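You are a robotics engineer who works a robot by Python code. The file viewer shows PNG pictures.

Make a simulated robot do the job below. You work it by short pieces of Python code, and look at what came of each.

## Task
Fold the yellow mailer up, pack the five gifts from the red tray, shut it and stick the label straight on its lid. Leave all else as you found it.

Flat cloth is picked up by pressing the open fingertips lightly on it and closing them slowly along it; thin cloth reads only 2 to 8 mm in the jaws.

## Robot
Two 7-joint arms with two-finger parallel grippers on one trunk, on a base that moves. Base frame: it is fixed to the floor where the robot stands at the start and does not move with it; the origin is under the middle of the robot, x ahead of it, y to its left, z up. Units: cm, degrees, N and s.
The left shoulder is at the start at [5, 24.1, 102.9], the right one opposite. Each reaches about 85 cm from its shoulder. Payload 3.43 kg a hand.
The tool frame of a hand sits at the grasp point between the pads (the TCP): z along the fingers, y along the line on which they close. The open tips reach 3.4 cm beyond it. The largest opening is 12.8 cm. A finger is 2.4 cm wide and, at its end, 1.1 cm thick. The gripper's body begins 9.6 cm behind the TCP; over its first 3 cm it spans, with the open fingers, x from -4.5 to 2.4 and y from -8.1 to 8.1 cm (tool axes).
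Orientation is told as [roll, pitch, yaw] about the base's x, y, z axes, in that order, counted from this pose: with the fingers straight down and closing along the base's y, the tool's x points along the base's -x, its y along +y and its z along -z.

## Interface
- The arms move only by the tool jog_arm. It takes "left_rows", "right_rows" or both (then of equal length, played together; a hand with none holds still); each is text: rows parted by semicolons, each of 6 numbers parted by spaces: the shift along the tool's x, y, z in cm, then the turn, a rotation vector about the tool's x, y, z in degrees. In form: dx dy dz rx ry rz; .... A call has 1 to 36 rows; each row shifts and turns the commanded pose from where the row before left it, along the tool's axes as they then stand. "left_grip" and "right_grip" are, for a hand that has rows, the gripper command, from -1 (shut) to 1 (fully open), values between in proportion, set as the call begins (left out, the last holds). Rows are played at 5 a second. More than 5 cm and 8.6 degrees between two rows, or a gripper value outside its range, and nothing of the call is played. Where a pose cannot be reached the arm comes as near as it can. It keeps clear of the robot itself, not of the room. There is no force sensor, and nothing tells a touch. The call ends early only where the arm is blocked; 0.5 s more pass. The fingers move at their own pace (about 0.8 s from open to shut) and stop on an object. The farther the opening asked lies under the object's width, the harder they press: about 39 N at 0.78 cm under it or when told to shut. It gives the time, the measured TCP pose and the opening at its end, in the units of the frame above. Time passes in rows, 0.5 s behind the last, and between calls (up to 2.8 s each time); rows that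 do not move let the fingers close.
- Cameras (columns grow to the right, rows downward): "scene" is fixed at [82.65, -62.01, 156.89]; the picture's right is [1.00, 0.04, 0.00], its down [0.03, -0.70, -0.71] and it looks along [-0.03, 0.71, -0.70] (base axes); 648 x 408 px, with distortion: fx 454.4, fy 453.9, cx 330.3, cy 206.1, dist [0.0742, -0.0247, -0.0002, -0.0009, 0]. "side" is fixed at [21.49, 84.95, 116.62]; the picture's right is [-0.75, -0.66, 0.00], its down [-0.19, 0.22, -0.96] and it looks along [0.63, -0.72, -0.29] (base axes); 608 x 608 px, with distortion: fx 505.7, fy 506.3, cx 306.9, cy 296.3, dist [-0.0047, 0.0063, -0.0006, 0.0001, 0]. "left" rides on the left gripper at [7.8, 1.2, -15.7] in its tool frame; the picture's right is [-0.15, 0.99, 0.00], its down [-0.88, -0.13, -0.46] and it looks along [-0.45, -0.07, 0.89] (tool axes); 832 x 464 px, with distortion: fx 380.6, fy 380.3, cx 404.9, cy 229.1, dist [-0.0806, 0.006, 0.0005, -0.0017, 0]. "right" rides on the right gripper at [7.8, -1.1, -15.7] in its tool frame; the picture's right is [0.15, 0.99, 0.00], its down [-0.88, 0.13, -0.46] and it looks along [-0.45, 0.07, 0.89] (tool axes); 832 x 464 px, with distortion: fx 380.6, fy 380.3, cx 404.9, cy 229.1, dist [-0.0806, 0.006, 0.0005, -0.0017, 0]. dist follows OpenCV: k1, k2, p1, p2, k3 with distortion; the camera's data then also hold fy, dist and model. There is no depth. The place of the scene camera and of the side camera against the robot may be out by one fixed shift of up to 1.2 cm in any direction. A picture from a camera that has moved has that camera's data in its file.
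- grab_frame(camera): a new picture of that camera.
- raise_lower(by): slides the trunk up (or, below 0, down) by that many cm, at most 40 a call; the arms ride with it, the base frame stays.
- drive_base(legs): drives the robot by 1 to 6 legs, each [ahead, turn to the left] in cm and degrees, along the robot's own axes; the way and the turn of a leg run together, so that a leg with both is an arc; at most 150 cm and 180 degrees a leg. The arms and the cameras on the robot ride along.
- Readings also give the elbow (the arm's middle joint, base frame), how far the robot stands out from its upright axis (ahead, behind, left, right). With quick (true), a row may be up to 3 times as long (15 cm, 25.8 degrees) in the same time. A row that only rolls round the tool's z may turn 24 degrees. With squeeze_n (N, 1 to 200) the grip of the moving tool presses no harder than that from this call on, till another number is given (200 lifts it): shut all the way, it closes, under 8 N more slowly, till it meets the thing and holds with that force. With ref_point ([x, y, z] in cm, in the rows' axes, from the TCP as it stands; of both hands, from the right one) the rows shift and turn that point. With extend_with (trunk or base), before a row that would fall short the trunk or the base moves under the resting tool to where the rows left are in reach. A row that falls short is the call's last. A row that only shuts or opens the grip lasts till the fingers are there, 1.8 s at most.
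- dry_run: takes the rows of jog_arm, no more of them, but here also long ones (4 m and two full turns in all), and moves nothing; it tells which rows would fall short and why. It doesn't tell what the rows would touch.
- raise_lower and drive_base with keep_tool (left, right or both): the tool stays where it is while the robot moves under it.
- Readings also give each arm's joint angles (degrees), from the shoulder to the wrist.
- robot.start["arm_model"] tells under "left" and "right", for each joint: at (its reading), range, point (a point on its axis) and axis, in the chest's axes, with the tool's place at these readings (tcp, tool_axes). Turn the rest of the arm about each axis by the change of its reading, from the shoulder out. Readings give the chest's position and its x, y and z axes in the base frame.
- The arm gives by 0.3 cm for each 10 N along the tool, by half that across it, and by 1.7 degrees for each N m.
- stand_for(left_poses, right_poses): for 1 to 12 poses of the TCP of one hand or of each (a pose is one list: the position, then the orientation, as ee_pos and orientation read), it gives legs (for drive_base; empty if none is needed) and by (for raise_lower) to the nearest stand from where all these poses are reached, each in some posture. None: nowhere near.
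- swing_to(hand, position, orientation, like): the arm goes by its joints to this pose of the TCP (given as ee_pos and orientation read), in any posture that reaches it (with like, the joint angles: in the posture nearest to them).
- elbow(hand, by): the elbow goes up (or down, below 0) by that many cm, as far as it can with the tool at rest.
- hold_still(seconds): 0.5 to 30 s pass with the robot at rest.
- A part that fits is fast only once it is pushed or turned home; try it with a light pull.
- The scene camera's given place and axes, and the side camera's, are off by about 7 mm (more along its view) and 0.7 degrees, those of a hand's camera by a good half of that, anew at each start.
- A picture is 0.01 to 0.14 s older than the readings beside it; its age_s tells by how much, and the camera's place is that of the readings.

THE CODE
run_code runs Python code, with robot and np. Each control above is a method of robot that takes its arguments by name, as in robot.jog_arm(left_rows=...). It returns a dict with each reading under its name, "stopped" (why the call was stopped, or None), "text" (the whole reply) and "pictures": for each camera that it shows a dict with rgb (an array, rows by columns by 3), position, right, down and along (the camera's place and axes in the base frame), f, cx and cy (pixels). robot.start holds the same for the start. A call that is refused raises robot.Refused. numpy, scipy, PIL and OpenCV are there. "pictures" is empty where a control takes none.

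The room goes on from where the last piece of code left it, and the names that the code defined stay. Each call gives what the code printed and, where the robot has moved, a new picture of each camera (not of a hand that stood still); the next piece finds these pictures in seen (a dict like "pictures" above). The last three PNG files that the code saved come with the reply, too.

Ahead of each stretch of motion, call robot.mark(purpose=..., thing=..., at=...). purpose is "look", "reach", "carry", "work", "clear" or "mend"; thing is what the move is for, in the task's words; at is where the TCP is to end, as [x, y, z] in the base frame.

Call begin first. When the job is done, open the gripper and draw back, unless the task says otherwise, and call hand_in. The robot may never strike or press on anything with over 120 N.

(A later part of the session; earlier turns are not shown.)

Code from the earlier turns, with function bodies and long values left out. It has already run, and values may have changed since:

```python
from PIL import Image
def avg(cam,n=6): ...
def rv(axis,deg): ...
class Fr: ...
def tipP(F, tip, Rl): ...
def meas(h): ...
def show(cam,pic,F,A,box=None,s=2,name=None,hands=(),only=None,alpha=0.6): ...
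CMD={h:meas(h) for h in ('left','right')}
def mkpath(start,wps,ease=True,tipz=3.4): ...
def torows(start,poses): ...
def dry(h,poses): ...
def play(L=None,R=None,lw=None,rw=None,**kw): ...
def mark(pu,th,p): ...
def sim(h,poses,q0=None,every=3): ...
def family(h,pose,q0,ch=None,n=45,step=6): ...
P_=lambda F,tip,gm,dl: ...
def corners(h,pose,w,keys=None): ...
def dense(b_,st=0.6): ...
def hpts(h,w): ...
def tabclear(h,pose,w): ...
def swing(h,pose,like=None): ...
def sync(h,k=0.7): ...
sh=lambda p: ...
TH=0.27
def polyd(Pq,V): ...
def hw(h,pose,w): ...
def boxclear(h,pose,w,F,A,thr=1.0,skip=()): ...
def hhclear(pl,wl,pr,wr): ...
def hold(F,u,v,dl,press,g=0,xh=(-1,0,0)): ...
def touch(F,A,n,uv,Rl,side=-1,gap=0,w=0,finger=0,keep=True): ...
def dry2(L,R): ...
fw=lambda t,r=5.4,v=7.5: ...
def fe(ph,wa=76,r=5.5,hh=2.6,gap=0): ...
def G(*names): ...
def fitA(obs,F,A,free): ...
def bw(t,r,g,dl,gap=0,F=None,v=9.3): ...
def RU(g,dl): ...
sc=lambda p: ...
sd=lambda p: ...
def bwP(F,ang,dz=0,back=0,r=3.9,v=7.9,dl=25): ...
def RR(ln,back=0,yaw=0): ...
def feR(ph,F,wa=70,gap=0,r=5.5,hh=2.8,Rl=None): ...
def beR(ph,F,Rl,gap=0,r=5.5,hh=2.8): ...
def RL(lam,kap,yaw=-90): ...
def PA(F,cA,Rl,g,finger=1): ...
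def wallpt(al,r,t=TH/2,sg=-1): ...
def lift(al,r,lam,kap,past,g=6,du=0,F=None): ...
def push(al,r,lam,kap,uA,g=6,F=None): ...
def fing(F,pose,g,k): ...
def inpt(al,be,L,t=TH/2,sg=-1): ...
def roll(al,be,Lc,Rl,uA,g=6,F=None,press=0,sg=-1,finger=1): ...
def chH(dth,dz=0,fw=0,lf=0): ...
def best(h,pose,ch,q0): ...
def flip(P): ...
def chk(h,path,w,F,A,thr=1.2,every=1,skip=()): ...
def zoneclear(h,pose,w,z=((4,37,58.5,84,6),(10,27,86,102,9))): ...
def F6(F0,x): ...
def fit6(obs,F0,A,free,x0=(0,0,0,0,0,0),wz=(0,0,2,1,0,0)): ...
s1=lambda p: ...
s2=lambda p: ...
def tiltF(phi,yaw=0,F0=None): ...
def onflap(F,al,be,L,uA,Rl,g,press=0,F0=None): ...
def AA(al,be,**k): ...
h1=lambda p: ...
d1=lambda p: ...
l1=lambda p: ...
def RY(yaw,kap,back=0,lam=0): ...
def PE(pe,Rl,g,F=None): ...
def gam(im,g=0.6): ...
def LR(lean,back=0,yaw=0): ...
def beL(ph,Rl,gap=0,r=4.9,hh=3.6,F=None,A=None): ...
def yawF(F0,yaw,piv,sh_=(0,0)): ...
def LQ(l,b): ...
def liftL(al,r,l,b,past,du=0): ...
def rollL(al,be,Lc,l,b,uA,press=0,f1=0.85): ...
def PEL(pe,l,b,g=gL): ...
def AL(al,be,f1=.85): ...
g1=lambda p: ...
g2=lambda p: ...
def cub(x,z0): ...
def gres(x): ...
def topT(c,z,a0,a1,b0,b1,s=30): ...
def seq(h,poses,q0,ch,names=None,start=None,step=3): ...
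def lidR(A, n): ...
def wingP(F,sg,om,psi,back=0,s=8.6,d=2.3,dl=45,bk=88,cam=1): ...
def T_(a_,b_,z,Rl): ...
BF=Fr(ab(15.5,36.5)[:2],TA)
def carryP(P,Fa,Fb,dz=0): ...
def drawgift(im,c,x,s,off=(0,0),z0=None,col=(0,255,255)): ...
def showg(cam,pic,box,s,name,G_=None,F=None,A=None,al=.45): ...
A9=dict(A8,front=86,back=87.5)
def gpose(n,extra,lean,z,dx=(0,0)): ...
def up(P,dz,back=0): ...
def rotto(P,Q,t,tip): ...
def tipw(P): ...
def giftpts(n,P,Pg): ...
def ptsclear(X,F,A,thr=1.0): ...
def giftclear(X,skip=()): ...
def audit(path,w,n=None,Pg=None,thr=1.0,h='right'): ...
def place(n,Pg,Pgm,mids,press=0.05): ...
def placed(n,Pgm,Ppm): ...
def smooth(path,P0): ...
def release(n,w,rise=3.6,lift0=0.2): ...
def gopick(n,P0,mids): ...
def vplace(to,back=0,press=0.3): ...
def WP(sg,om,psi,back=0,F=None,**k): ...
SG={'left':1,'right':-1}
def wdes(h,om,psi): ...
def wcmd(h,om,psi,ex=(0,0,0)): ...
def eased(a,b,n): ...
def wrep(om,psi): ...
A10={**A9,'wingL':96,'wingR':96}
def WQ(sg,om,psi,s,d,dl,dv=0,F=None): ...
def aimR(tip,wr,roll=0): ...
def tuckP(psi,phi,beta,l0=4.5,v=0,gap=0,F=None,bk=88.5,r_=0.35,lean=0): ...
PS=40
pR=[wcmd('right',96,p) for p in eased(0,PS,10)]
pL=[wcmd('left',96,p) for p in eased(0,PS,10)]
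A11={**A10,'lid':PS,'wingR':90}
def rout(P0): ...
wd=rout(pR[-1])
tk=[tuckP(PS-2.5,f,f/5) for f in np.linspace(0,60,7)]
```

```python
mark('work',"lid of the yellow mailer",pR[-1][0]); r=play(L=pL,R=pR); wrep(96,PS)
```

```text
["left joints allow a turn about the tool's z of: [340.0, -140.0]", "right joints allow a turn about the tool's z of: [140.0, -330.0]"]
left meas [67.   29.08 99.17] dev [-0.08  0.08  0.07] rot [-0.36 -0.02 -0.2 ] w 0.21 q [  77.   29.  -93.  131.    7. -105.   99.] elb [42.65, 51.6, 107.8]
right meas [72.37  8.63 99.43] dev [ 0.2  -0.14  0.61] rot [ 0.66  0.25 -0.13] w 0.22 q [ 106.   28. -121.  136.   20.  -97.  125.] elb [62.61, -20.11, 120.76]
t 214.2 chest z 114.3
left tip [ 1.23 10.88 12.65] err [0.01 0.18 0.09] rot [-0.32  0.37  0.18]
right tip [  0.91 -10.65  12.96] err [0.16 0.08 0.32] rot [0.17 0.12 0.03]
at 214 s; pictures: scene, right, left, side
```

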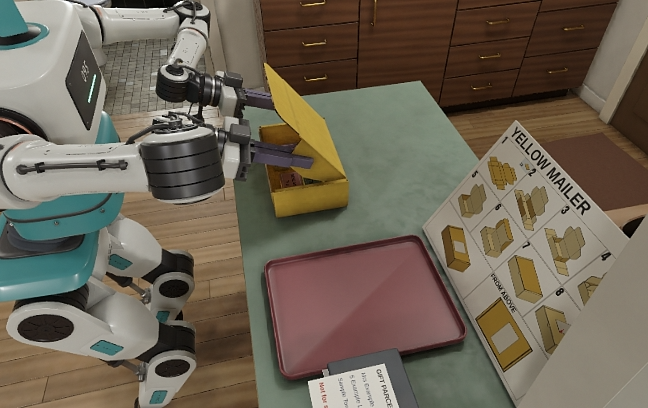

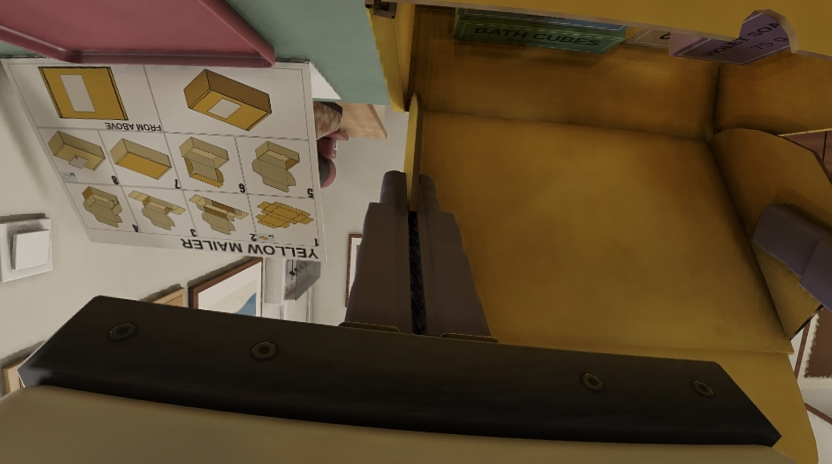

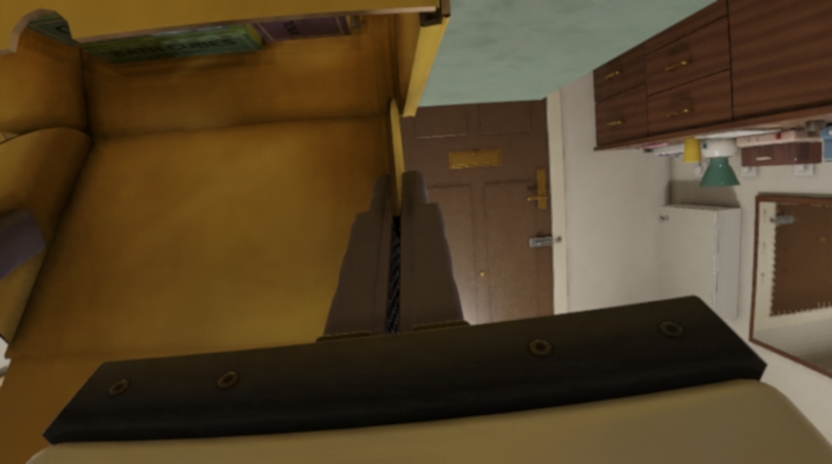

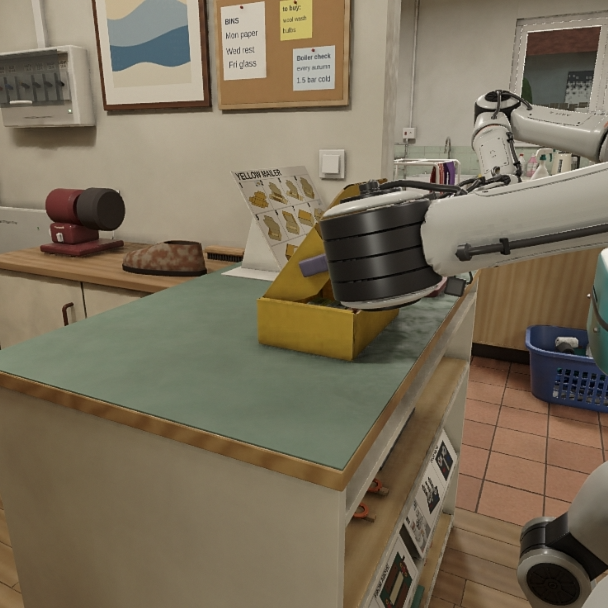

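```python
Dw3=avg('side',8)[0]; Rw3=avg('right')[0]; Lw3=avg('left')[0]; Sw3=avg('scene',8)[0]
A10={**A9,'wingL':96,'wingR':96,'lid':40}
a=show('right',Rw3,BF,A10,(350,0,470,200),5,None,alpha=0.3); b=show('left',Lw3,BF,A10,(350,0,470,200),5,None,alpha=0.3)
Image.fromarray(np.hstack([a,b])).save('c1.png')
show('scene',Sw3,BF,A10,(240,50,370,230),7,'c2.png',alpha=0.5)
show('side',Dw3,BF,A10,(240,200,420,370),6,'c3.png',alpha=0.5);
```

```text
at 214 s; pictures: c1.png, c2.png, c3.png
```

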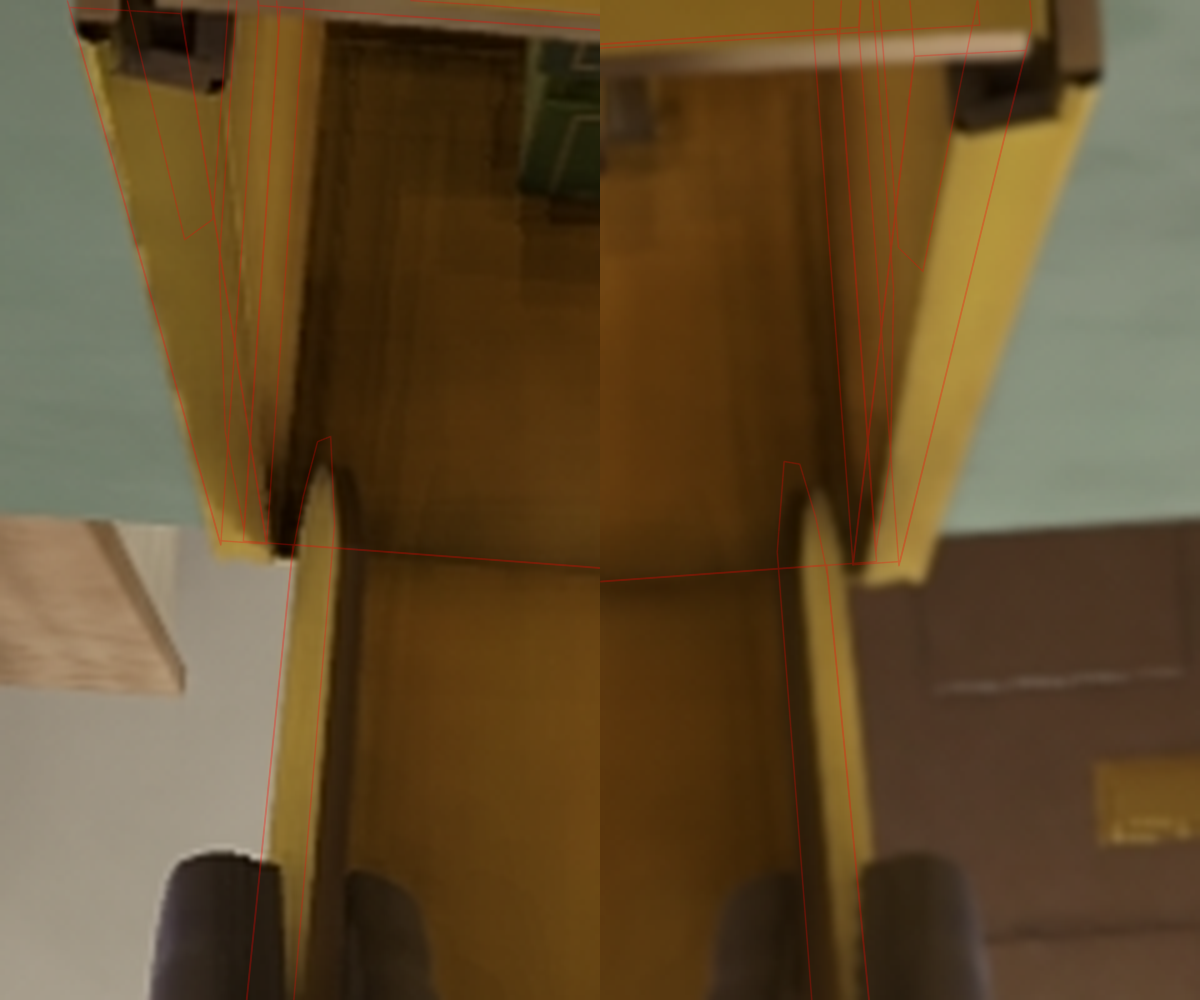

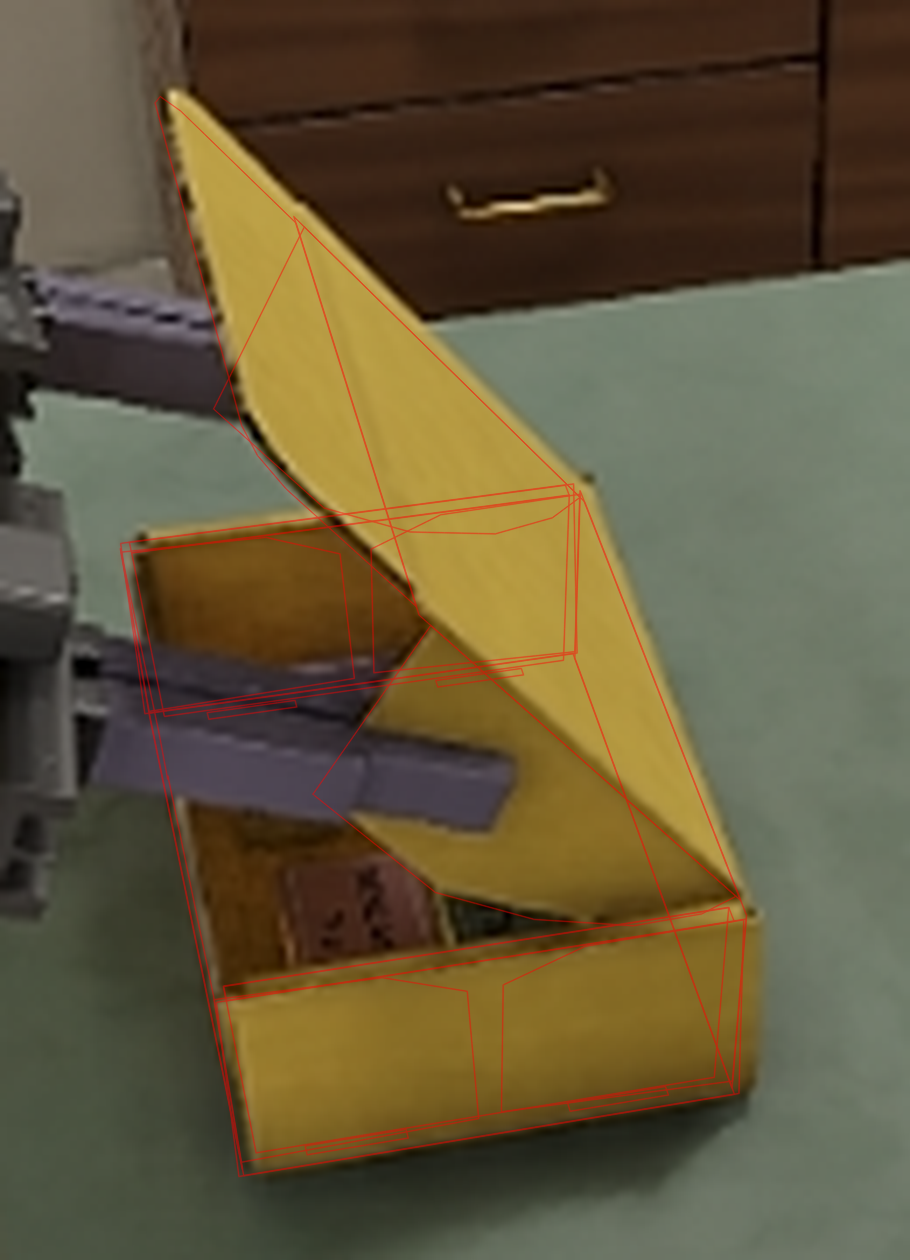

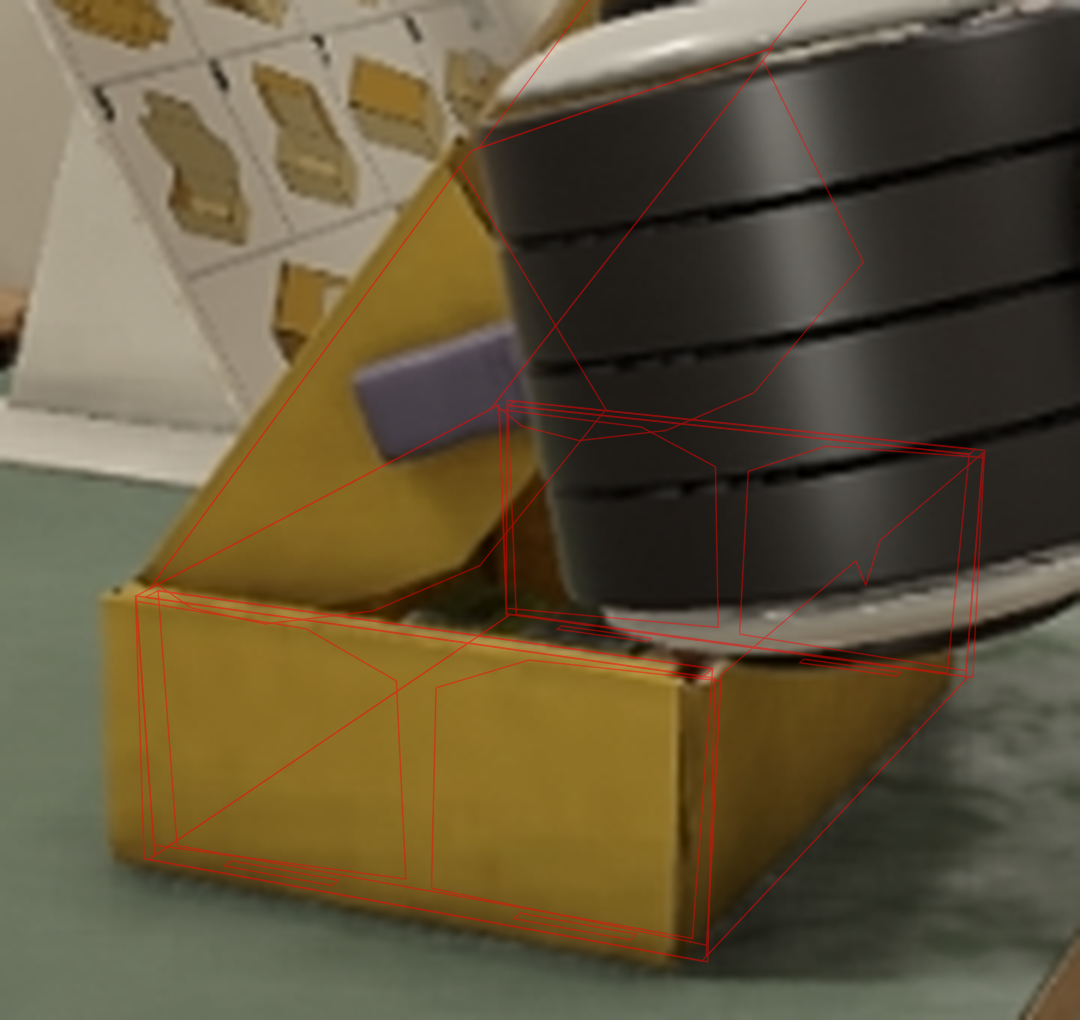

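```python
def rout(P0):
    T0=tuckP(PS-2.5,0,0,gap=1.4)
    wp=[(*WQ(-1,101,PS,14.0,4.5,39,dv=0.9),1.5),(*aimR([-3.8,-14.2,16.9],[-29,-6.8,24.0]),2.0,8),(*aimR([-2.0,-16.0,21.5],[-23,-10,38]),3.0,8.3),(*aimR([-1.6,-14.3,27.0],[-14,-11.5,50]),3.0,8.3),(*rotto(T0,T0,0,tipw(T0)+BF.R@[0.6,-2,1.6]),3.2,8.3),(*T0,1.4)]
    return mkpath(P0,wp)
wd=[CMD['right']]*3+rout(CMD['right']); print(len(wd))
chk('right',wd,2.2,BF,A11,1.5); print([hhclear(CMD['left'],0.3,P,2.2)[0] for P in wd])
sim('right',wd,every=2); dry('right',wd+tk);
```

```text
21
0 [  0.8 -10.5  12.4] {'wingR': (0.0, 'tipm')} (9.6, 'cam')
1 [  0.8 -10.5  12.4] {'wingR': (0.0, 'tipm')} (9.6, 'cam')
2 [  0.8 -10.5  12.4] {'wingR': (0.0, 'tipm')} (9.6, 'cam')
3 [  0.1 -10.5  12.8] {'wingR': (0.0, 'finm')} (10.0, 'cam')
4 [ -1.1 -10.7  13.6] {'wingR': (0.1, 'tipm')} (10.8, 'cam')
5 [ -2.3 -10.8  14.5] {'wingR': (0.4, 'tipm')} (11.6, 'cam')
6 [ -3.5 -11.   15.3] {'wingR': (0.6, 'tipm')} (12.4, 'cam')
7 [ -3.8 -12.3  16.1] {'wingR': (0.5, 'tipp')} (13.1, 'cam')
8 [ -3.8 -14.2  16.9] {'wingR': (0.9, 'tipp')} (13.7, 'cam')
19 [-2.2 -0.5 25. ] {'tuck': (1.3, 'tipp')} (25.2, 'tipm')
20 [-2.4 -0.  24.5] {'tuck': (0.9, 'tipp')} (24.8, 'tipm')
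[6.3, 6.3, 6.3, 6.2, 6.2, 6.2, 6.2, 6.8, 7.0, 8.6, 10.5, 12.4, 14.5, 17.0, 18.0, 15.4, 13.0, 11.0, 9.7, 8.7, 8.2]
0 [ 105.   27. -121.  135.   19.  -98.  125.] elb [ 33. -37.   6.] wr [ 27. -11.  -7.] 0.0 0.0
2 [ 105.   27. -121.  135.   19.  -98.  125.] elb [ 33. -37.   6.] wr [ 27. -11.  -7.] 0.0 0.0
4 [ 104.   25. -120.  139.   19. -105.  128.] elb [ 33. -36.   6.] wr [ 25. -10.  -7.] 0.0 0.0
6 [ 113.   15. -126.  141.   28. -111.  144.] elb [ 34. -30.  11.] wr [22. -9. -7.] 0.4 0.9
7 [ 116.   13. -126.  141.   35. -112.  144.] elb [ 33. -29.  13.] wr [22. -8. -6.] 0.3 0.9
8 [ 119.   14. -125.  141.   41. -112.  139.] elb [ 32. -30.  14.] wr [23. -9. -5.] 0.0 0.0
10 [ 131.   30. -116.  137.   60.  -92.  114.] elb [ 26. -38.  17.] wr [ 27. -11.   5.] 0.0 0.0
12 [ 136.   36. -109.  123.   83.  -84.   87.] elb [ 24. -41.  18.] wr [ 32. -12.  15.] 0.0 0.0
14 [ 135.   32. -104.  102.  102.  -88.   67.] elb [ 25. -39.  19.] wr [ 38. -12.  22.] 0.0 0.0
16 [ 129.   19. -102.   81.  115.  -94.   60.] elb [ 28. -33.  19.] wr [44. -8. 24.] 0.0 0.0
18 [ 124.    7. -101.   60.  122. -101.   54.] elb [ 31. -26.  17.] wr [50. -3. 24.] 0.0 0.0
20 [ 123.    5. -101.   62.  122.  -99.   56.] elb [ 31. -25.  17.] wr [49. -2. 23.] 0.0 0.0
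every row is in reach
at 214 s; pictures: scene, side
```

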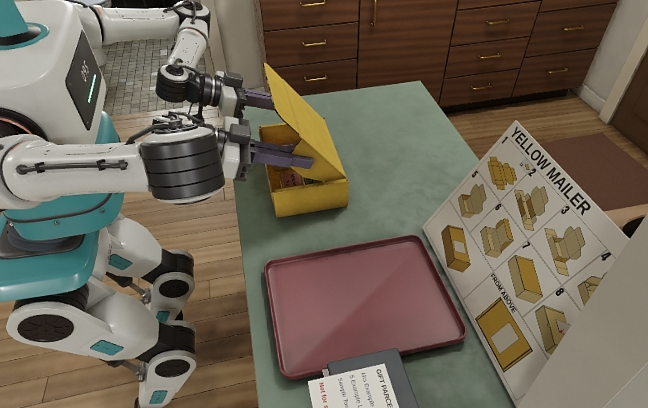

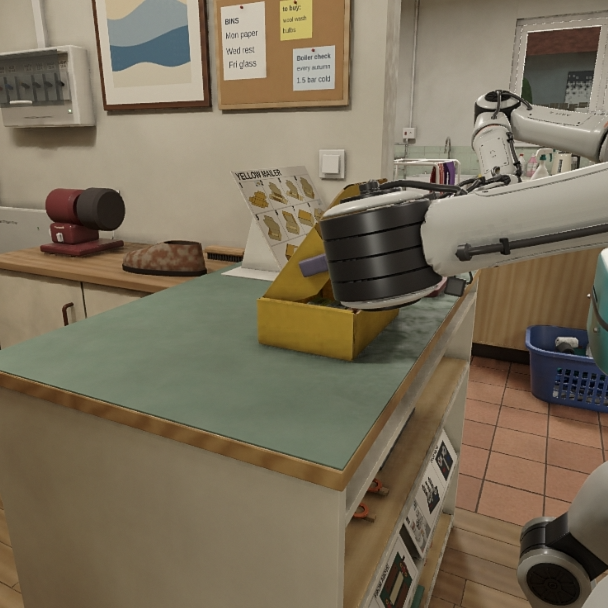

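```python
def rout(P0):
    T0=tuckP(PS-2.5,0,0,gap=1.4)
    wp=[(*WQ(-1,97,PS,9.5,2.75,33,dv=0.55),1.2),(*WQ(-1,101,PS,14.1,4.55,39,dv=1.0),1.5),(*aimR([-3.9,-14.2,16.9],[-29,-6.8,24.0]),1.7,8),(*aimR([-2.0,-16.0,21.5],[-23,-10,38]),3.0,8.3),(*aimR([-1.6,-14.3,27.0],[-14,-11.5,50]),3.0,8.3),(*rotto(T0,T0,0,tipw(T0)+BF.R@[0.6,-2,1.6]),3.2,8.3),(*T0,1.4)]
    return mkpath(P0,wp)
wd=[CMD['right']]*3+rout(CMD['right']); chk('right',wd[3:],2.2,BF,A11,1.0)
rr=dry('right',wd)
if rr['text'].startswith('every'):
    mark('reach',"tuck of the yellow mailer's lid",wd[-1][0]); r=play(R=wd,rw=2.2)
```

```text
0 [  0.5 -10.9  12.7] {'wingR': (0.3, 'finm')} (10.0, 'cam')
1 [ -0.5 -11.2  13.4] {'wingR': (0.6, 'tipm')} (10.6, 'cam')
2 [ -1.7 -11.2  14.2] {'wingR': (0.6, 'tipm')} (11.4, 'cam')
3 [ -3.  -11.2  15. ] {'wingR': (0.7, 'tipm')} (12.1, 'cam')
4 [ -4.  -11.4  15.7] {'wingR': (0.9, 'tipp')} (12.9, 'cam')
5 [ -3.9 -12.9  16.4] {'wingR': (0.5, 'tipp')} (13.4, 'cam')
18 [-2.4 -0.  24.5] {'tuck': (0.9, 'tipp')} (24.8, 'tipm')
every row is in reach
["right joints allow a turn about the tool's z of: [130.0, -230.0]"]
left meas [67.02 29.08 99.3 ] dev [-0.06  0.08  0.2 ] rot [-0.15  0.2  -0.25] w 0.21 q [  77.   29.  -93.  131.    8. -105.   99.] elb [42.57, 51.54, 107.81]
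right meas [ 69.64  18.61 113.57] dev [ 0.19 -0.06  0.32] rot [ 0.52  0.35 -0.1 ] w 2.23 q [ 121.    6.  -96.   60.  119. -102.   56.] elb [59.08, -8.35, 129.89]
t 219.4 chest z 114.08
at 219 s; pictures: scene, right, side
```

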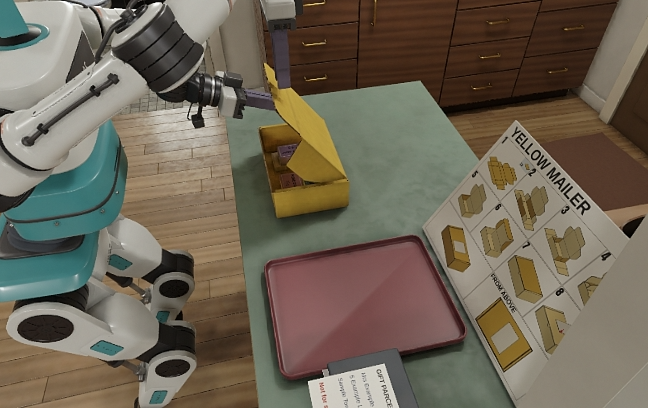

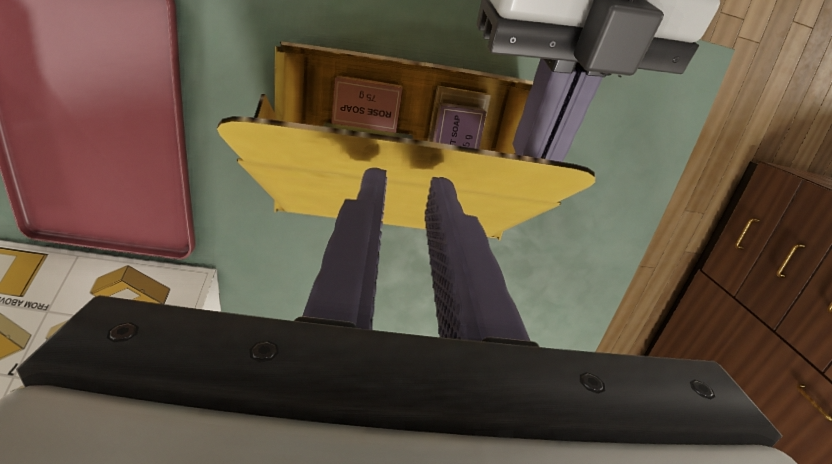

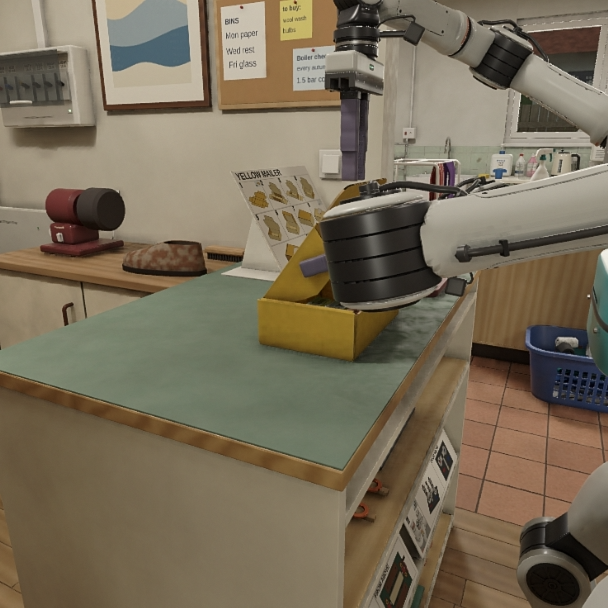

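```python
Dw4=avg('side',8)[0]; Rw4=avg('right')[0]; Lw4=avg('left')[0]; Sw4=avg('scene',8)[0]
A11={**A9,'back':90,'wingL':96,'wingR':90,'lid':37.5}
BF1=Fr(BF.w([0.5,0,0])[:2],BF.th)
show('right',Rw4,BF1,A11,(200,20,620,260),3.2,'c1.png',alpha=0.4)
show('scene',Sw4,BF1,A11,(240,50,370,230),7,'c2.png',alpha=0.5,hands=('right',))
show('side',Dw4,BF1,A11,(240,150,420,370),5,'c3.png',alpha=0.5,hands=('right',));
```

```text
at 219 s; pictures: c1.png, c2.png, c3.png
```

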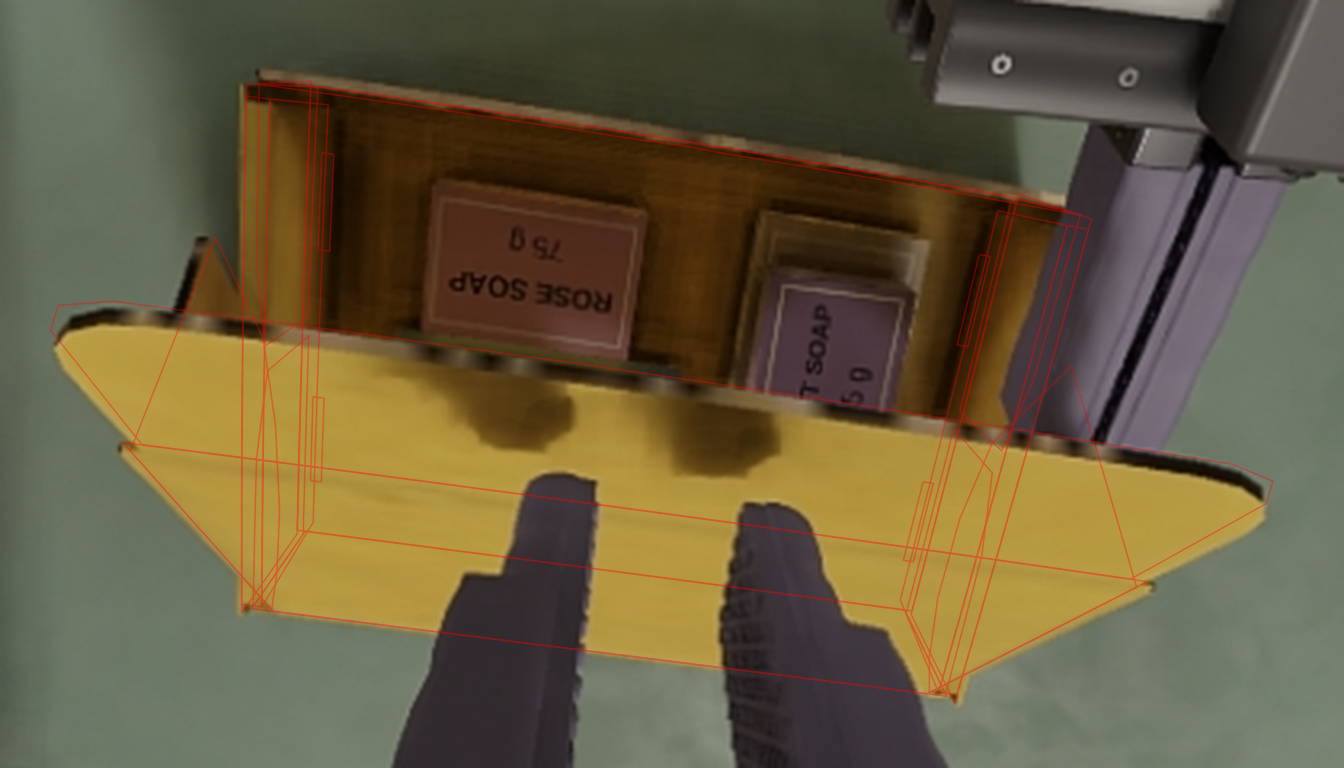

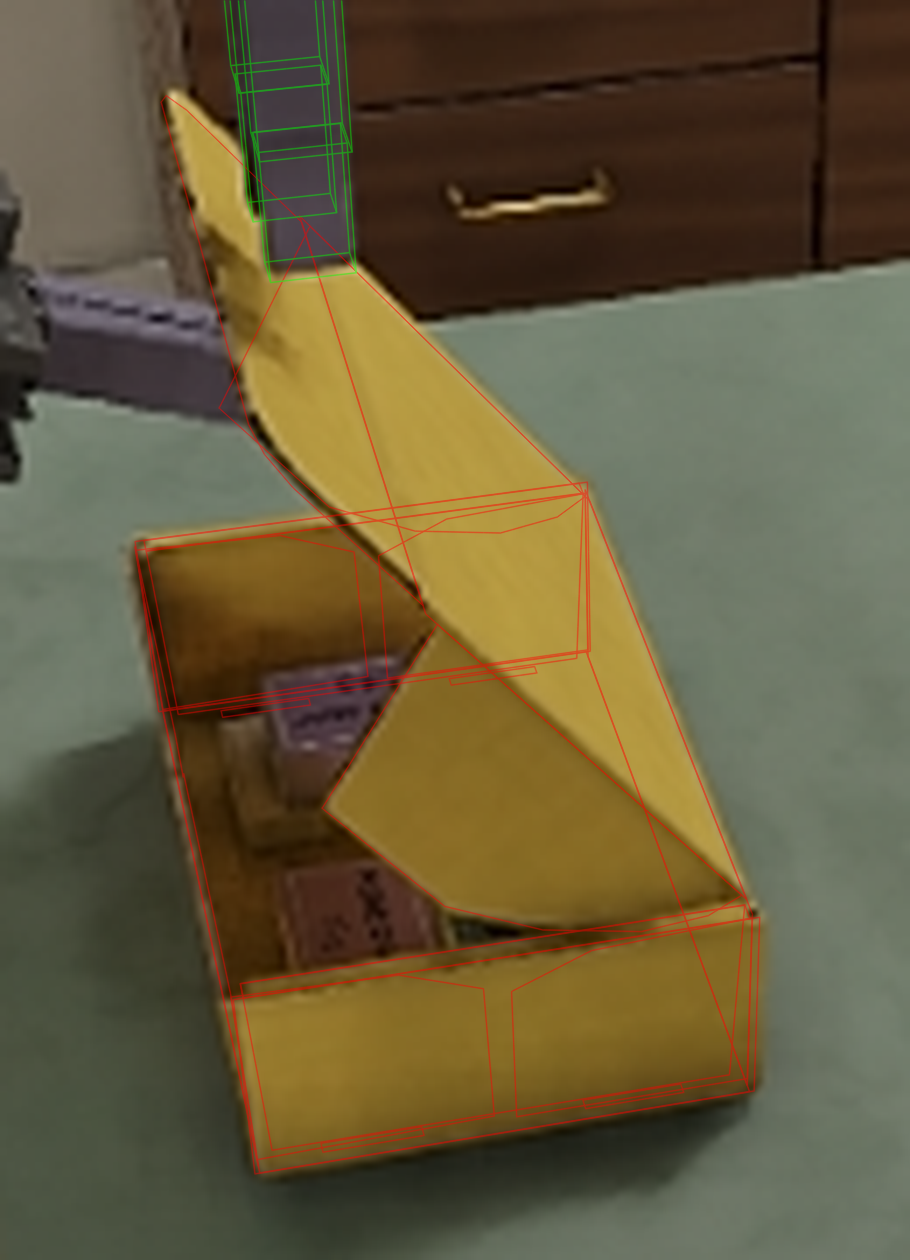

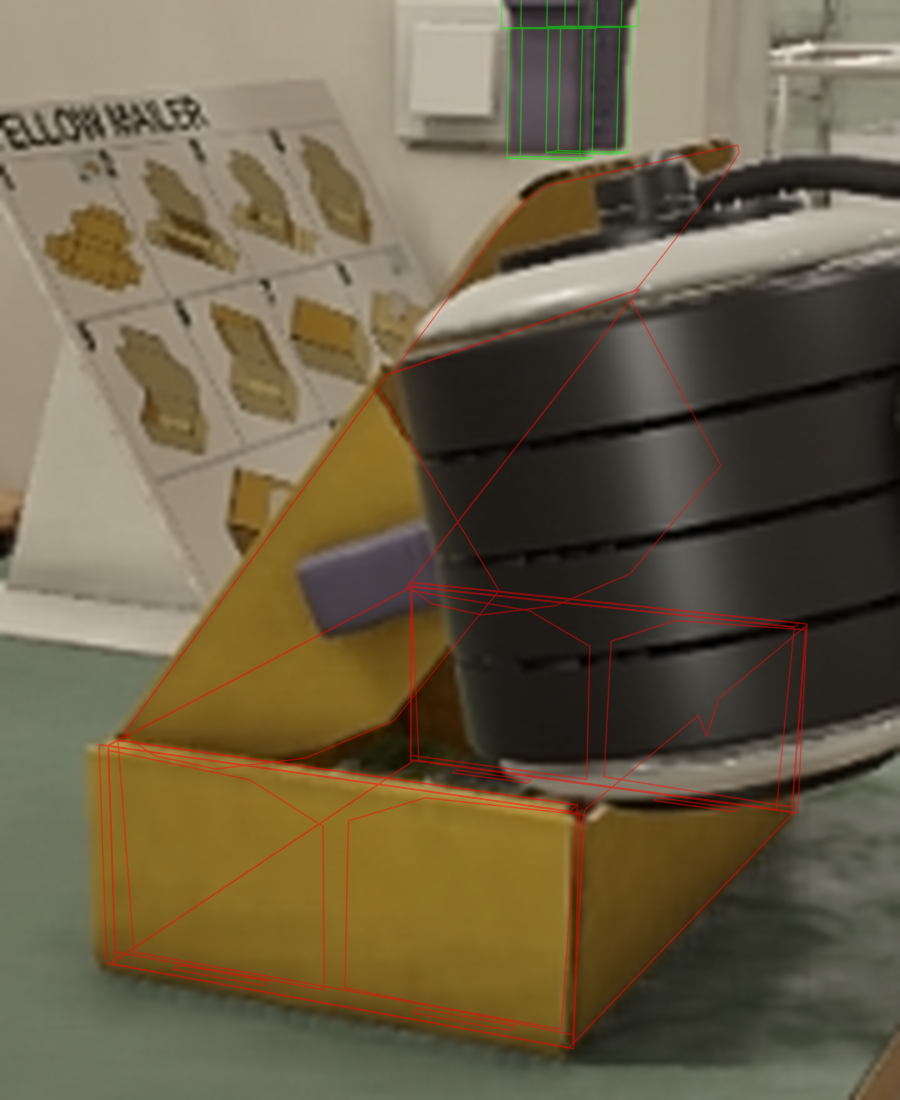

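```python
DEVR=np.array([0.19,-0.06,0.35])
def TP(psi,phi,beta,F=None,dev=None,**k):
    P=tuckP(psi,phi,beta,F=F or BF1,bk=90,**k); return (P[0]-(DEVR if dev is None else dev),P[1])
phs=eased(0,60,9)
p4=mkpath(CMD['right'],[(*TP(37.5,0,0),0.9)],ease=False)+[TP(37.5,f,f/5) for f in phs]
print([BF1.l(tipw(P)).round(1) for P in p4])
A12={**A11,'tuck':60,'wingL':90}
print(hhclear(CMD['left'],0.3,p4[-1],2.2), boxclear('left',meas('left'),0.3,BF1,A12,3))
dry('right',p4)
# left: off the wing, round to the back wall
def LQ_(tip,ln,bk,yaw): return tipP(BF1,tip,LR(ln,bk,yaw))
def lout(P0,end):
    wp=[(*WQ(1,97,PS,9.5,2.85,33,dv=0.5),1.2),(*WQ(1,99,PS,14.1,5.4,37,dv=0.8),1.5),(*aimR([-4.6,14.6,15.0],[-30,9.5,23.0]),1.7,8),
        (*aimR([-1.0,16.5,13.5],[-24,17,27]),3.0,8.3)]+end
    return mkpath(P0,wp)
for name,R_ in (('yaw0',LR(45,15,0)),('yaw-45',LR(40,10,-45)),('yaw-90',LR(38,0,-90))):
    E=tipP(BF1,[10.2,5.5,4.6],R_); 
    p5=lout(CMD['left'],[(*rotto(aimR([-1.0,16.5,13.5],[-24,17,27]),E,0.85,BF1.w([10.5,15.0,9.5])),3.2,8.3),(*rotto(E,E,0,BF1.w([11.2,9,6.3])),2.6,8.3),(*E,1.5)])
    print(name,len(p5)); chk('left',p5,2.2,BF1,A12,1.0); print(min(hhclear(P,2.2,p4[-1],2.2)[0] for P in p5)); sim('left',p5,every=4)
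```

```text
[array([-3.4,  0.1, 23.9]), array([-3.8,  0.1, 23.3]), array([-4.1,  0.1, 23.2]), array([-4.7,  0.1, 22.7]), array([-5.1,  0.1, 22.1]), array([-5.5,  0.1, 21.5]), array([-5.8,  0.1, 20.9]), array([-6. ,  0.1, 20.2]), array([-6.1,  0.1, 19.5]), array([-6.1,  0.1, 18.8]), array([-6.1,  0.1, 18.5])]
(3.4, 'body', 'tipp') {'lid': (1.1, 'tipm'), 'tuck': (0.8, 'finm'), 'wingL': (0.0, 'tipp')}
every row is in reach
yaw0 22
0 [ 0.2 11.  12.7] {'wingL': (0.4, 'finp')} (10.0, 'cam')
1 [-0.9 11.1 13.2] {'wingL': (0.6, 'tipp')} (10.6, 'cam')
2 [-2.3 11.1 13.8] {'wingL': (0.6, 'tipp')} (11.5, 'cam')
3 [-3.6 11.  14.4] {'wingL': (0.7, 'tipp')} (12.4, 'cam')
4 [-4.9 11.  15. ] {'tuck': (1.0, 'finm')} (13.4, 'cam')
5 [-5.1 12.3 15. ] {'wingL': (0.8, 'tipm')} (13.6, 'cam')
6 [-5.1 14.  15. ] {'wingL': (0.8, 'tipm')} (13.6, 'cam')
19 [10.7  7.4  5.5] {'back': (0.8, 'finp'), 'lid': (0.9, 'tipm'), 'outL': (0.9, 'finp')} (3.9, 'tipp')
20 [10.4  6.1  4.9] {'back': (0.3, 'finp'), 'lid': (0.4, 'finp'), 'beL': (0.6, 'finp'), 'wingL': (0.7, 'finp'), 'outL': (0.4, 'finp'), 'rollL': (0.7, 'finp'), 'inL': (0.7, 'finp')} (3.3, 'tipp')
21 [10.2  5.5  4.6] {'back': (0.1, 'finp'), 'lid': (0.1, 'finp'), 'beL': (0.4, 'finp'), 'wingL': (0.4, 'finp'), 'outL': (0.2, 'finp'), 'rollL': (0.4, 'finp'), 'inL': (0.5, 'finp')} (3.0, 'tipp')
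3.9
0 [  77.   28.  -93.  132.    6. -107.  100.] elb [32. 37. -6.] wr [27.  7. -7.] 0.0 0.0
4 [ 111.   11. -121.  140.   31. -112.  142.] elb [34. 28. 10.] wr [21.  7. -6.] 0.0 0.0
7 [ 116.   19. -123.  141.   35. -103.  132.] elb [32. 33. 12.] wr [24.  9. -5.] 0.4 0.9
8 [ 118.   32. -123.  141.   34.  -88.  121.] elb [29. 39. 12.] wr [26. 13. -2.] 0.4 0.8
12 [ 125.   49. -129.  116.   70.  -34.   77.] elb [24. 46. 11.] wr [41. 24.  2.] 0.0 0.0
16 [ 100.   40. -110.   74.  136.  -47.    9.] elb [30. 43.  4.] wr [56. 29. -1.] 0.0 0.0
20 [  93.   31. -107.   67.  140.  -46.    7.] elb [33. 39.  1.] wr [58. 23. -5.] 0.0 0.0
21 [  93.   31. -108.   68.  140.  -45.    8.] elb [33. 38.  1.] wr [58. 23. -6.] 0.0 0.0
yaw-45 22
0 [ 0.2 11.  12.7] {'wingL': (0.4, 'finp')} (10.0, 'cam')
1 [-1.  11.1 13.2] {'wingL': (0.6, 'tipp')} (10.6, 'cam')
2 [-2.3 11.1 13.8] {'wingL': (0.6, 'tipp')} (11.5, 'cam')
3 [-3.7 11.  14.4] {'wingL': (0.7, 'tipp')} (12.4, 'cam')
4 [-5. 11. 15.] {'tuck': (1.0, 'finm')} (13.4, 'cam')
5 [-5.1 12.5 15. ] {'wingL': (0.8, 'tipm')} (13.6, 'cam')
6 [-5.1 14.1 15. ] {'wingL': (0.9, 'tipm')} (13.6, 'cam')
16 [10.7 13.   8.4] {'rollL': (1.0, 'tipm')} (7.3, 'tipp')
17 [11.  10.8  7.2] {'back': (0.5, 'tipm'), 'lid': (0.4, 'tipm'), 'wingL': (0.9, 'tipm'), 'rollL': (1.0, 'tipm'), 'inL': (1.0, 'tipm')} (6.1, 'tipp')
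18 [11.1  8.7  6.2] {'back': (0.4, 'tipm'), 'lid': (0.4, 'tipm')} (5.0, 'tipp')
19 [10.8  7.4  5.5] {'back': (0.0, 'tipm'), 'lid': (0.0, 'tipm')} (4.4, 'tipp')
20 [10.4  6.1  4.9] {'back': (0.0, 'tipm'), 'lid': (0.0, 'tipm')} (3.7, 'tipp')
21 [10.2  5.5  4.6] {'back': (0.0, 'tipm'), 'lid': (0.0, 'tipm'), 'wingL': (0.5, 'body')} (3.4, 'tipp')
3.9
0 [  77.   28.  -93.  132.    6. -107.  100.] elb [32. 37. -6.] wr [27.  7. -7.] 0.0 0.0
4 [ 112.   11. -122.  140.   32. -112.  143.] elb [34. 28. 10.] wr [21.  7. -6.] 0.0 0.0
7 [ 116.   20. -123.  141.   35. -102.  131.] elb [32. 33. 12.] wr [24. 10. -4.] 0.4 1.0
8 [ 119.   33. -124.  141.   33.  -86.  120.] elb [29. 40. 12.] wr [27. 13. -2.] 0.3 0.7
12 [ 131.   46. -139.  117.   65.  -24.   65.] elb [23. 45. 14.] wr [40. 24.  1.] 0.0 0.0
16 [ 103.   37. -113.   72.  137.  -50.  -28.] elb [30. 41.  5.] wr [57. 28. -0.] 0.0 0.0
20 [  97.   27. -110.   63.  140.  -52.  -32.] elb [33. 36.  3.] wr [59. 22. -3.] 0.0 0.0
21 [  96.   26. -111.   63.  139.  -51.  -31.] elb [34. 36.  3.] wr [59. 21. -4.] 0.0 0.0
yaw-90 25
0 [ 0.2 11.  12.7] {'wingL': (0.4, 'finp')} (10.0, 'cam')
1 [-0.9 11.1 13.2] {'wingL': (0.6, 'tipp')} (10.6, 'cam')
2 [-2.3 11.1 13.8] {'wingL': (0.6, 'tipp')} (11.5, 'cam')
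3 [-3.6 11.  14.4] {'wingL': (0.7, 'tipp')} (12.4, 'cam')
4 [-5. 11. 15.] {'tuck': (1.0, 'finm')} (13.4, 'cam')
5 [-5.1 12.4 15. ] {'wingL': (0.8, 'tipm')} (13.6, 'cam')
6 [-5.1 14.  15. ] {'wingL': (0.8, 'tipm')} (13.6, 'cam')
20 [11.  10.7  7.2] {'back': (0.6, 'tipm'), 'lid': (0.7, 'tipm'), 'beL': (0.9, 'tipm'), 'outL': (0.7, 'tipm')} (6.7, 'tipm')
21 [11.1  8.7  6.1] {'back': (0.8, 'tipm'), 'lid': (0.8, 'tipm')} (5.6, 'tipp')
22 [10.7  7.4  5.5] {'back': (0.4, 'tipm'), 'lid': (0.2, 'finm'), 'wingL': (0.5, 'finm'), 'rollL': (0.7, 'finm'), 'inL': (0.7, 'finm')} (5.0, 'tipp')
23 [10.4  6.1  4.9] {'back': (0.0, 'finm'), 'lid': (0.0, 'finm'), 'wingL': (0.8, 'finm')} (4.4, 'tipp')
24 [10.2  5.5  4.6] {'back': (0.0, 'tipm'), 'lid': (0.0, 'tipm'), 'wingL': (0.9, 'finm')} (4.1, 'tipm')
3.9
0 [  77.   28.  -93.  132.    6. -107.  100.] elb [32. 37. -6.] wr [27.  7. -7.] 0.0 0.0
4 [ 111.   11. -121.  140.   31. -112.  142.] elb [34. 28. 10.] wr [21.  7. -6.] 0.0 0.0
7 [ 116.   20. -123.  141.   35. -103.  131.] elb [32. 33. 12.] wr [24.  9. -4.] 0.4 1.0
8 [ 119.   32. -123.  141.   33.  -87.  120.] elb [29. 39. 12.] wr [26. 13. -2.] 0.4 0.8
12 [ 130.   51. -138.  127.   39.  -34.   78.] elb [22. 47. 12.] wr [36. 24. -1.] 0.0 0.0
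16 [ 111.   49. -119.   93.  126.  -35.  -37.] elb [26. 46.  7.] wr [50. 29.  1.] 0.0 0.0
20 [  96.   25. -106.   50.  140.  -68.  -73.] elb [34. 36.  3.] wr [62. 26. -1.] 0.0 0.0
24 [  93.   18. -106.   46.  140.  -67.  -74.] elb [35. 32.  1.] wr [62. 20. -3.] 0.0 0.0
at 219 s; pictures: scene, side
```

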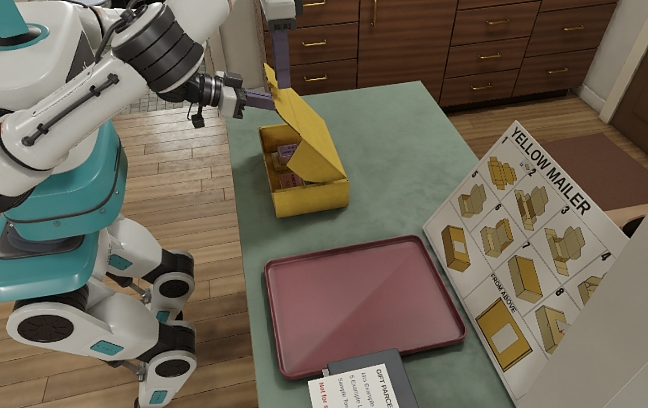

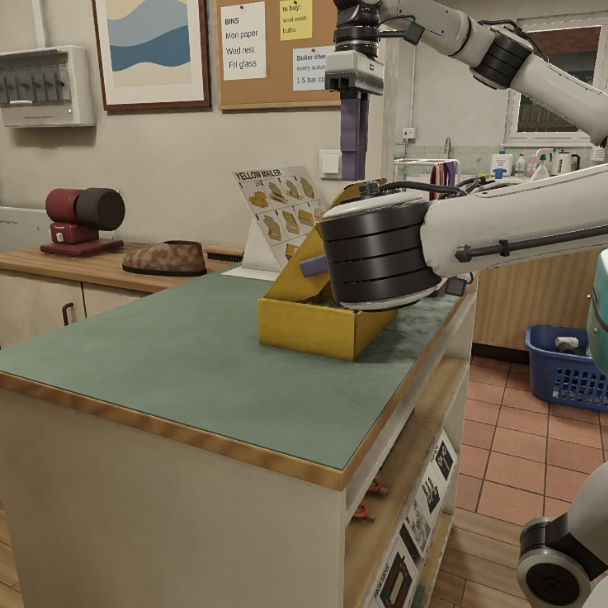

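```python
def lout(P0,F,gap=0.15):
    R_=LR(50,0,0); E=tipP(F,[8.12+1.2+gap,3.5,4.6],R_); M=aimR([-0.8,17.0,13.3],[-24,16.5,26.5])
    wp=[(*WQ(1,97,PS,9.5,2.85,33,dv=0.5),1.1),(*WQ(1,98,PS,14.0,5.3,35,dv=0.7),1.3),(*aimR([-4.5,14.6,15.0],[-30,9.0,23.5]),1.6,8),(*M,2.8,8.3),
        (*rotto(M,E,0.8,F.w([10.5,15.5,9.0])),3.2,8.3),(*rotto(E,E,0,F.w([11.3,8.5,6.3])),3.0,8.3),(*rotto(E,E,0,F.w([10.6,4.0,4.8])),2.4,8.3),(*E,0.8)]
    return mkpath(P0,wp)
p5=lout(CMD['left'],BF1); print(len(p5)); chk('left',p5,2.2,BF1,A12,1.2); print(min(hhclear(P,2.2,p4[-1],2.2)[0] for P in p5)); sim('left',p5,every=3)
dry2([CMD['left']]*4+p5,p4[::3]+[p4[-1]])
```

```text
24
0 [ 0.3 11.  12.7] {'tuck': (1.0, 'finm'), 'wingL': (0.4, 'finp')} (10.0, 'cam')
1 [-0.8 11.1 13.1] {'tuck': (1.1, 'finm'), 'wingL': (0.6, 'tipp')} (10.6, 'cam')
2 [-2.  11.1 13.6] {'tuck': (1.1, 'finm'), 'wingL': (0.6, 'tipp')} (11.5, 'cam')
3 [-3.1 11.  14.2] {'tuck': (1.0, 'finm'), 'wingL': (0.6, 'tipp')} (12.5, 'cam')
4 [-4.3 11.  14.7] {'tuck': (0.9, 'finm'), 'wingL': (0.7, 'tipp')} (13.4, 'cam')
5 [-5.  11.6 15. ] {'tuck': (0.9, 'finm'), 'wingL': (1.0, 'tipm')} (14.0, 'tipp')
6 [-5.  13.1 15. ] {'tuck': (1.1, 'finm'), 'wingL': (0.6, 'tipm')} (13.9, 'cam')
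21 [10.5  4.   4.8] {'back': (1.2, 'finp')} (3.3, 'tipp')
22 [9.8 3.7 4.7] {'back': (0.5, 'finp'), 'lid': (0.5, 'finp'), 'beL': (1.0, 'finp'), 'wingL': (0.9, 'finp'), 'outL': (0.8, 'finp'), 'rollL': (0.9, 'finp'), 'inL': (0.9, 'finp')} (3.2, 'tipp')
23 [9.5 3.5 4.6] {'back': (0.1, 'finp'), 'lid': (0.2, 'finp'), 'beL': (0.8, 'finp'), 'wingL': (0.5, 'finp'), 'outL': (0.7, 'finp'), 'rollL': (0.5, 'finp'), 'inL': (0.5, 'finp')} (3.1, 'tipp')
3.9
0 [  77.   28.  -93.  132.    6. -107.  100.] elb [32. 37. -6.] wr [27.  7. -7.] 0.0 0.0
3 [  96.   22. -109.  138.   18. -112.  121.] elb [34. 34.  2.] wr [24.  7. -6.] 0.0 0.0
6 [ 112.   14. -120.  140.   35. -112.  136.] elb [34. 30. 10.] wr [22.  7. -5.] 0.0 0.0
8 [ 116.   27. -122.  141.   34.  -96.  125.] elb [31. 37. 12.] wr [25. 11. -3.] 0.2 0.5
9 [ 120.   39. -124.  140.   34.  -79.  115.] elb [28. 42. 12.] wr [28. 15. -2.] 0.0 0.0
12 [ 123.   49. -125.  121.   63.  -43.   86.] elb [24. 47. 11.] wr [39. 22.  2.] 0.0 0.0
15 [ 110.   46. -117.   89.  123.  -42.   28.] elb [27. 45.  7.] wr [51. 29.  2.] 0.0 0.0
18 [  93.   29. -104.   52.  146.  -65.    7.] elb [33. 38.  1.] wr [61. 29. -3.] 0.0 0.0
21 [  88.   20. -102.   43.  149.  -66.    7.] elb [35. 33. -2.] wr [63. 23. -7.] 0.0 0.0
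23 [  88.   22. -103.   49.  148.  -63.    9.] elb [34. 34. -1.] wr [62. 22. -7.] 0.0 0.0
every row is in reach
at 219 s; pictures: scene, side
```

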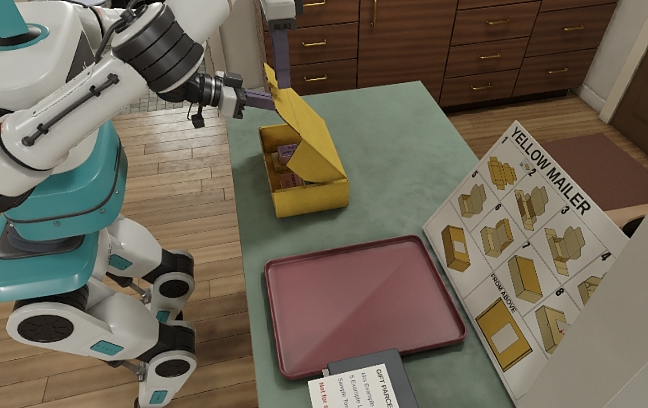

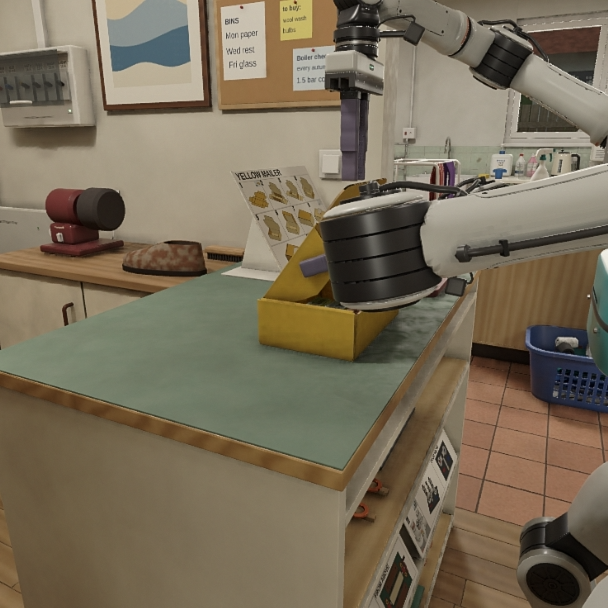

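```python
mark('work',"tuck of the yellow mailer's lid",p4[-1][0]); r=play(R=p4); print(BF1.l(tipw(meas('right'))).round(2), BF1.l(tipw(tuckP(37.5,60,12,F=BF1,bk=90))).round(2))
```

```text
["right joints allow a turn about the tool's z of: [130.0, -250.0]"]
left meas [66.96 28.96 99.13] dev [-0.12 -0.04  0.03] rot [ 0.09 -0.46 -0.33] w 0.21 q [  77.   28.  -94.  131.    6. -105.   99.] elb [42.57, 51.54, 107.81]
right meas [ 65.9   17.62 107.85] dev [ 0.28 -0.1   0.72] rot [ 0.54  0.25 -0.08] w 2.24 q [ 124.   15. -100.   92.  111.  -85.   75.] elb [59.11, -13.8, 130.94]
t 222.0 chest z 114.22
[-5.88 -0.03 19.22] [-5.95  0.   18.85]
at 222 s; pictures: scene, right, side
```

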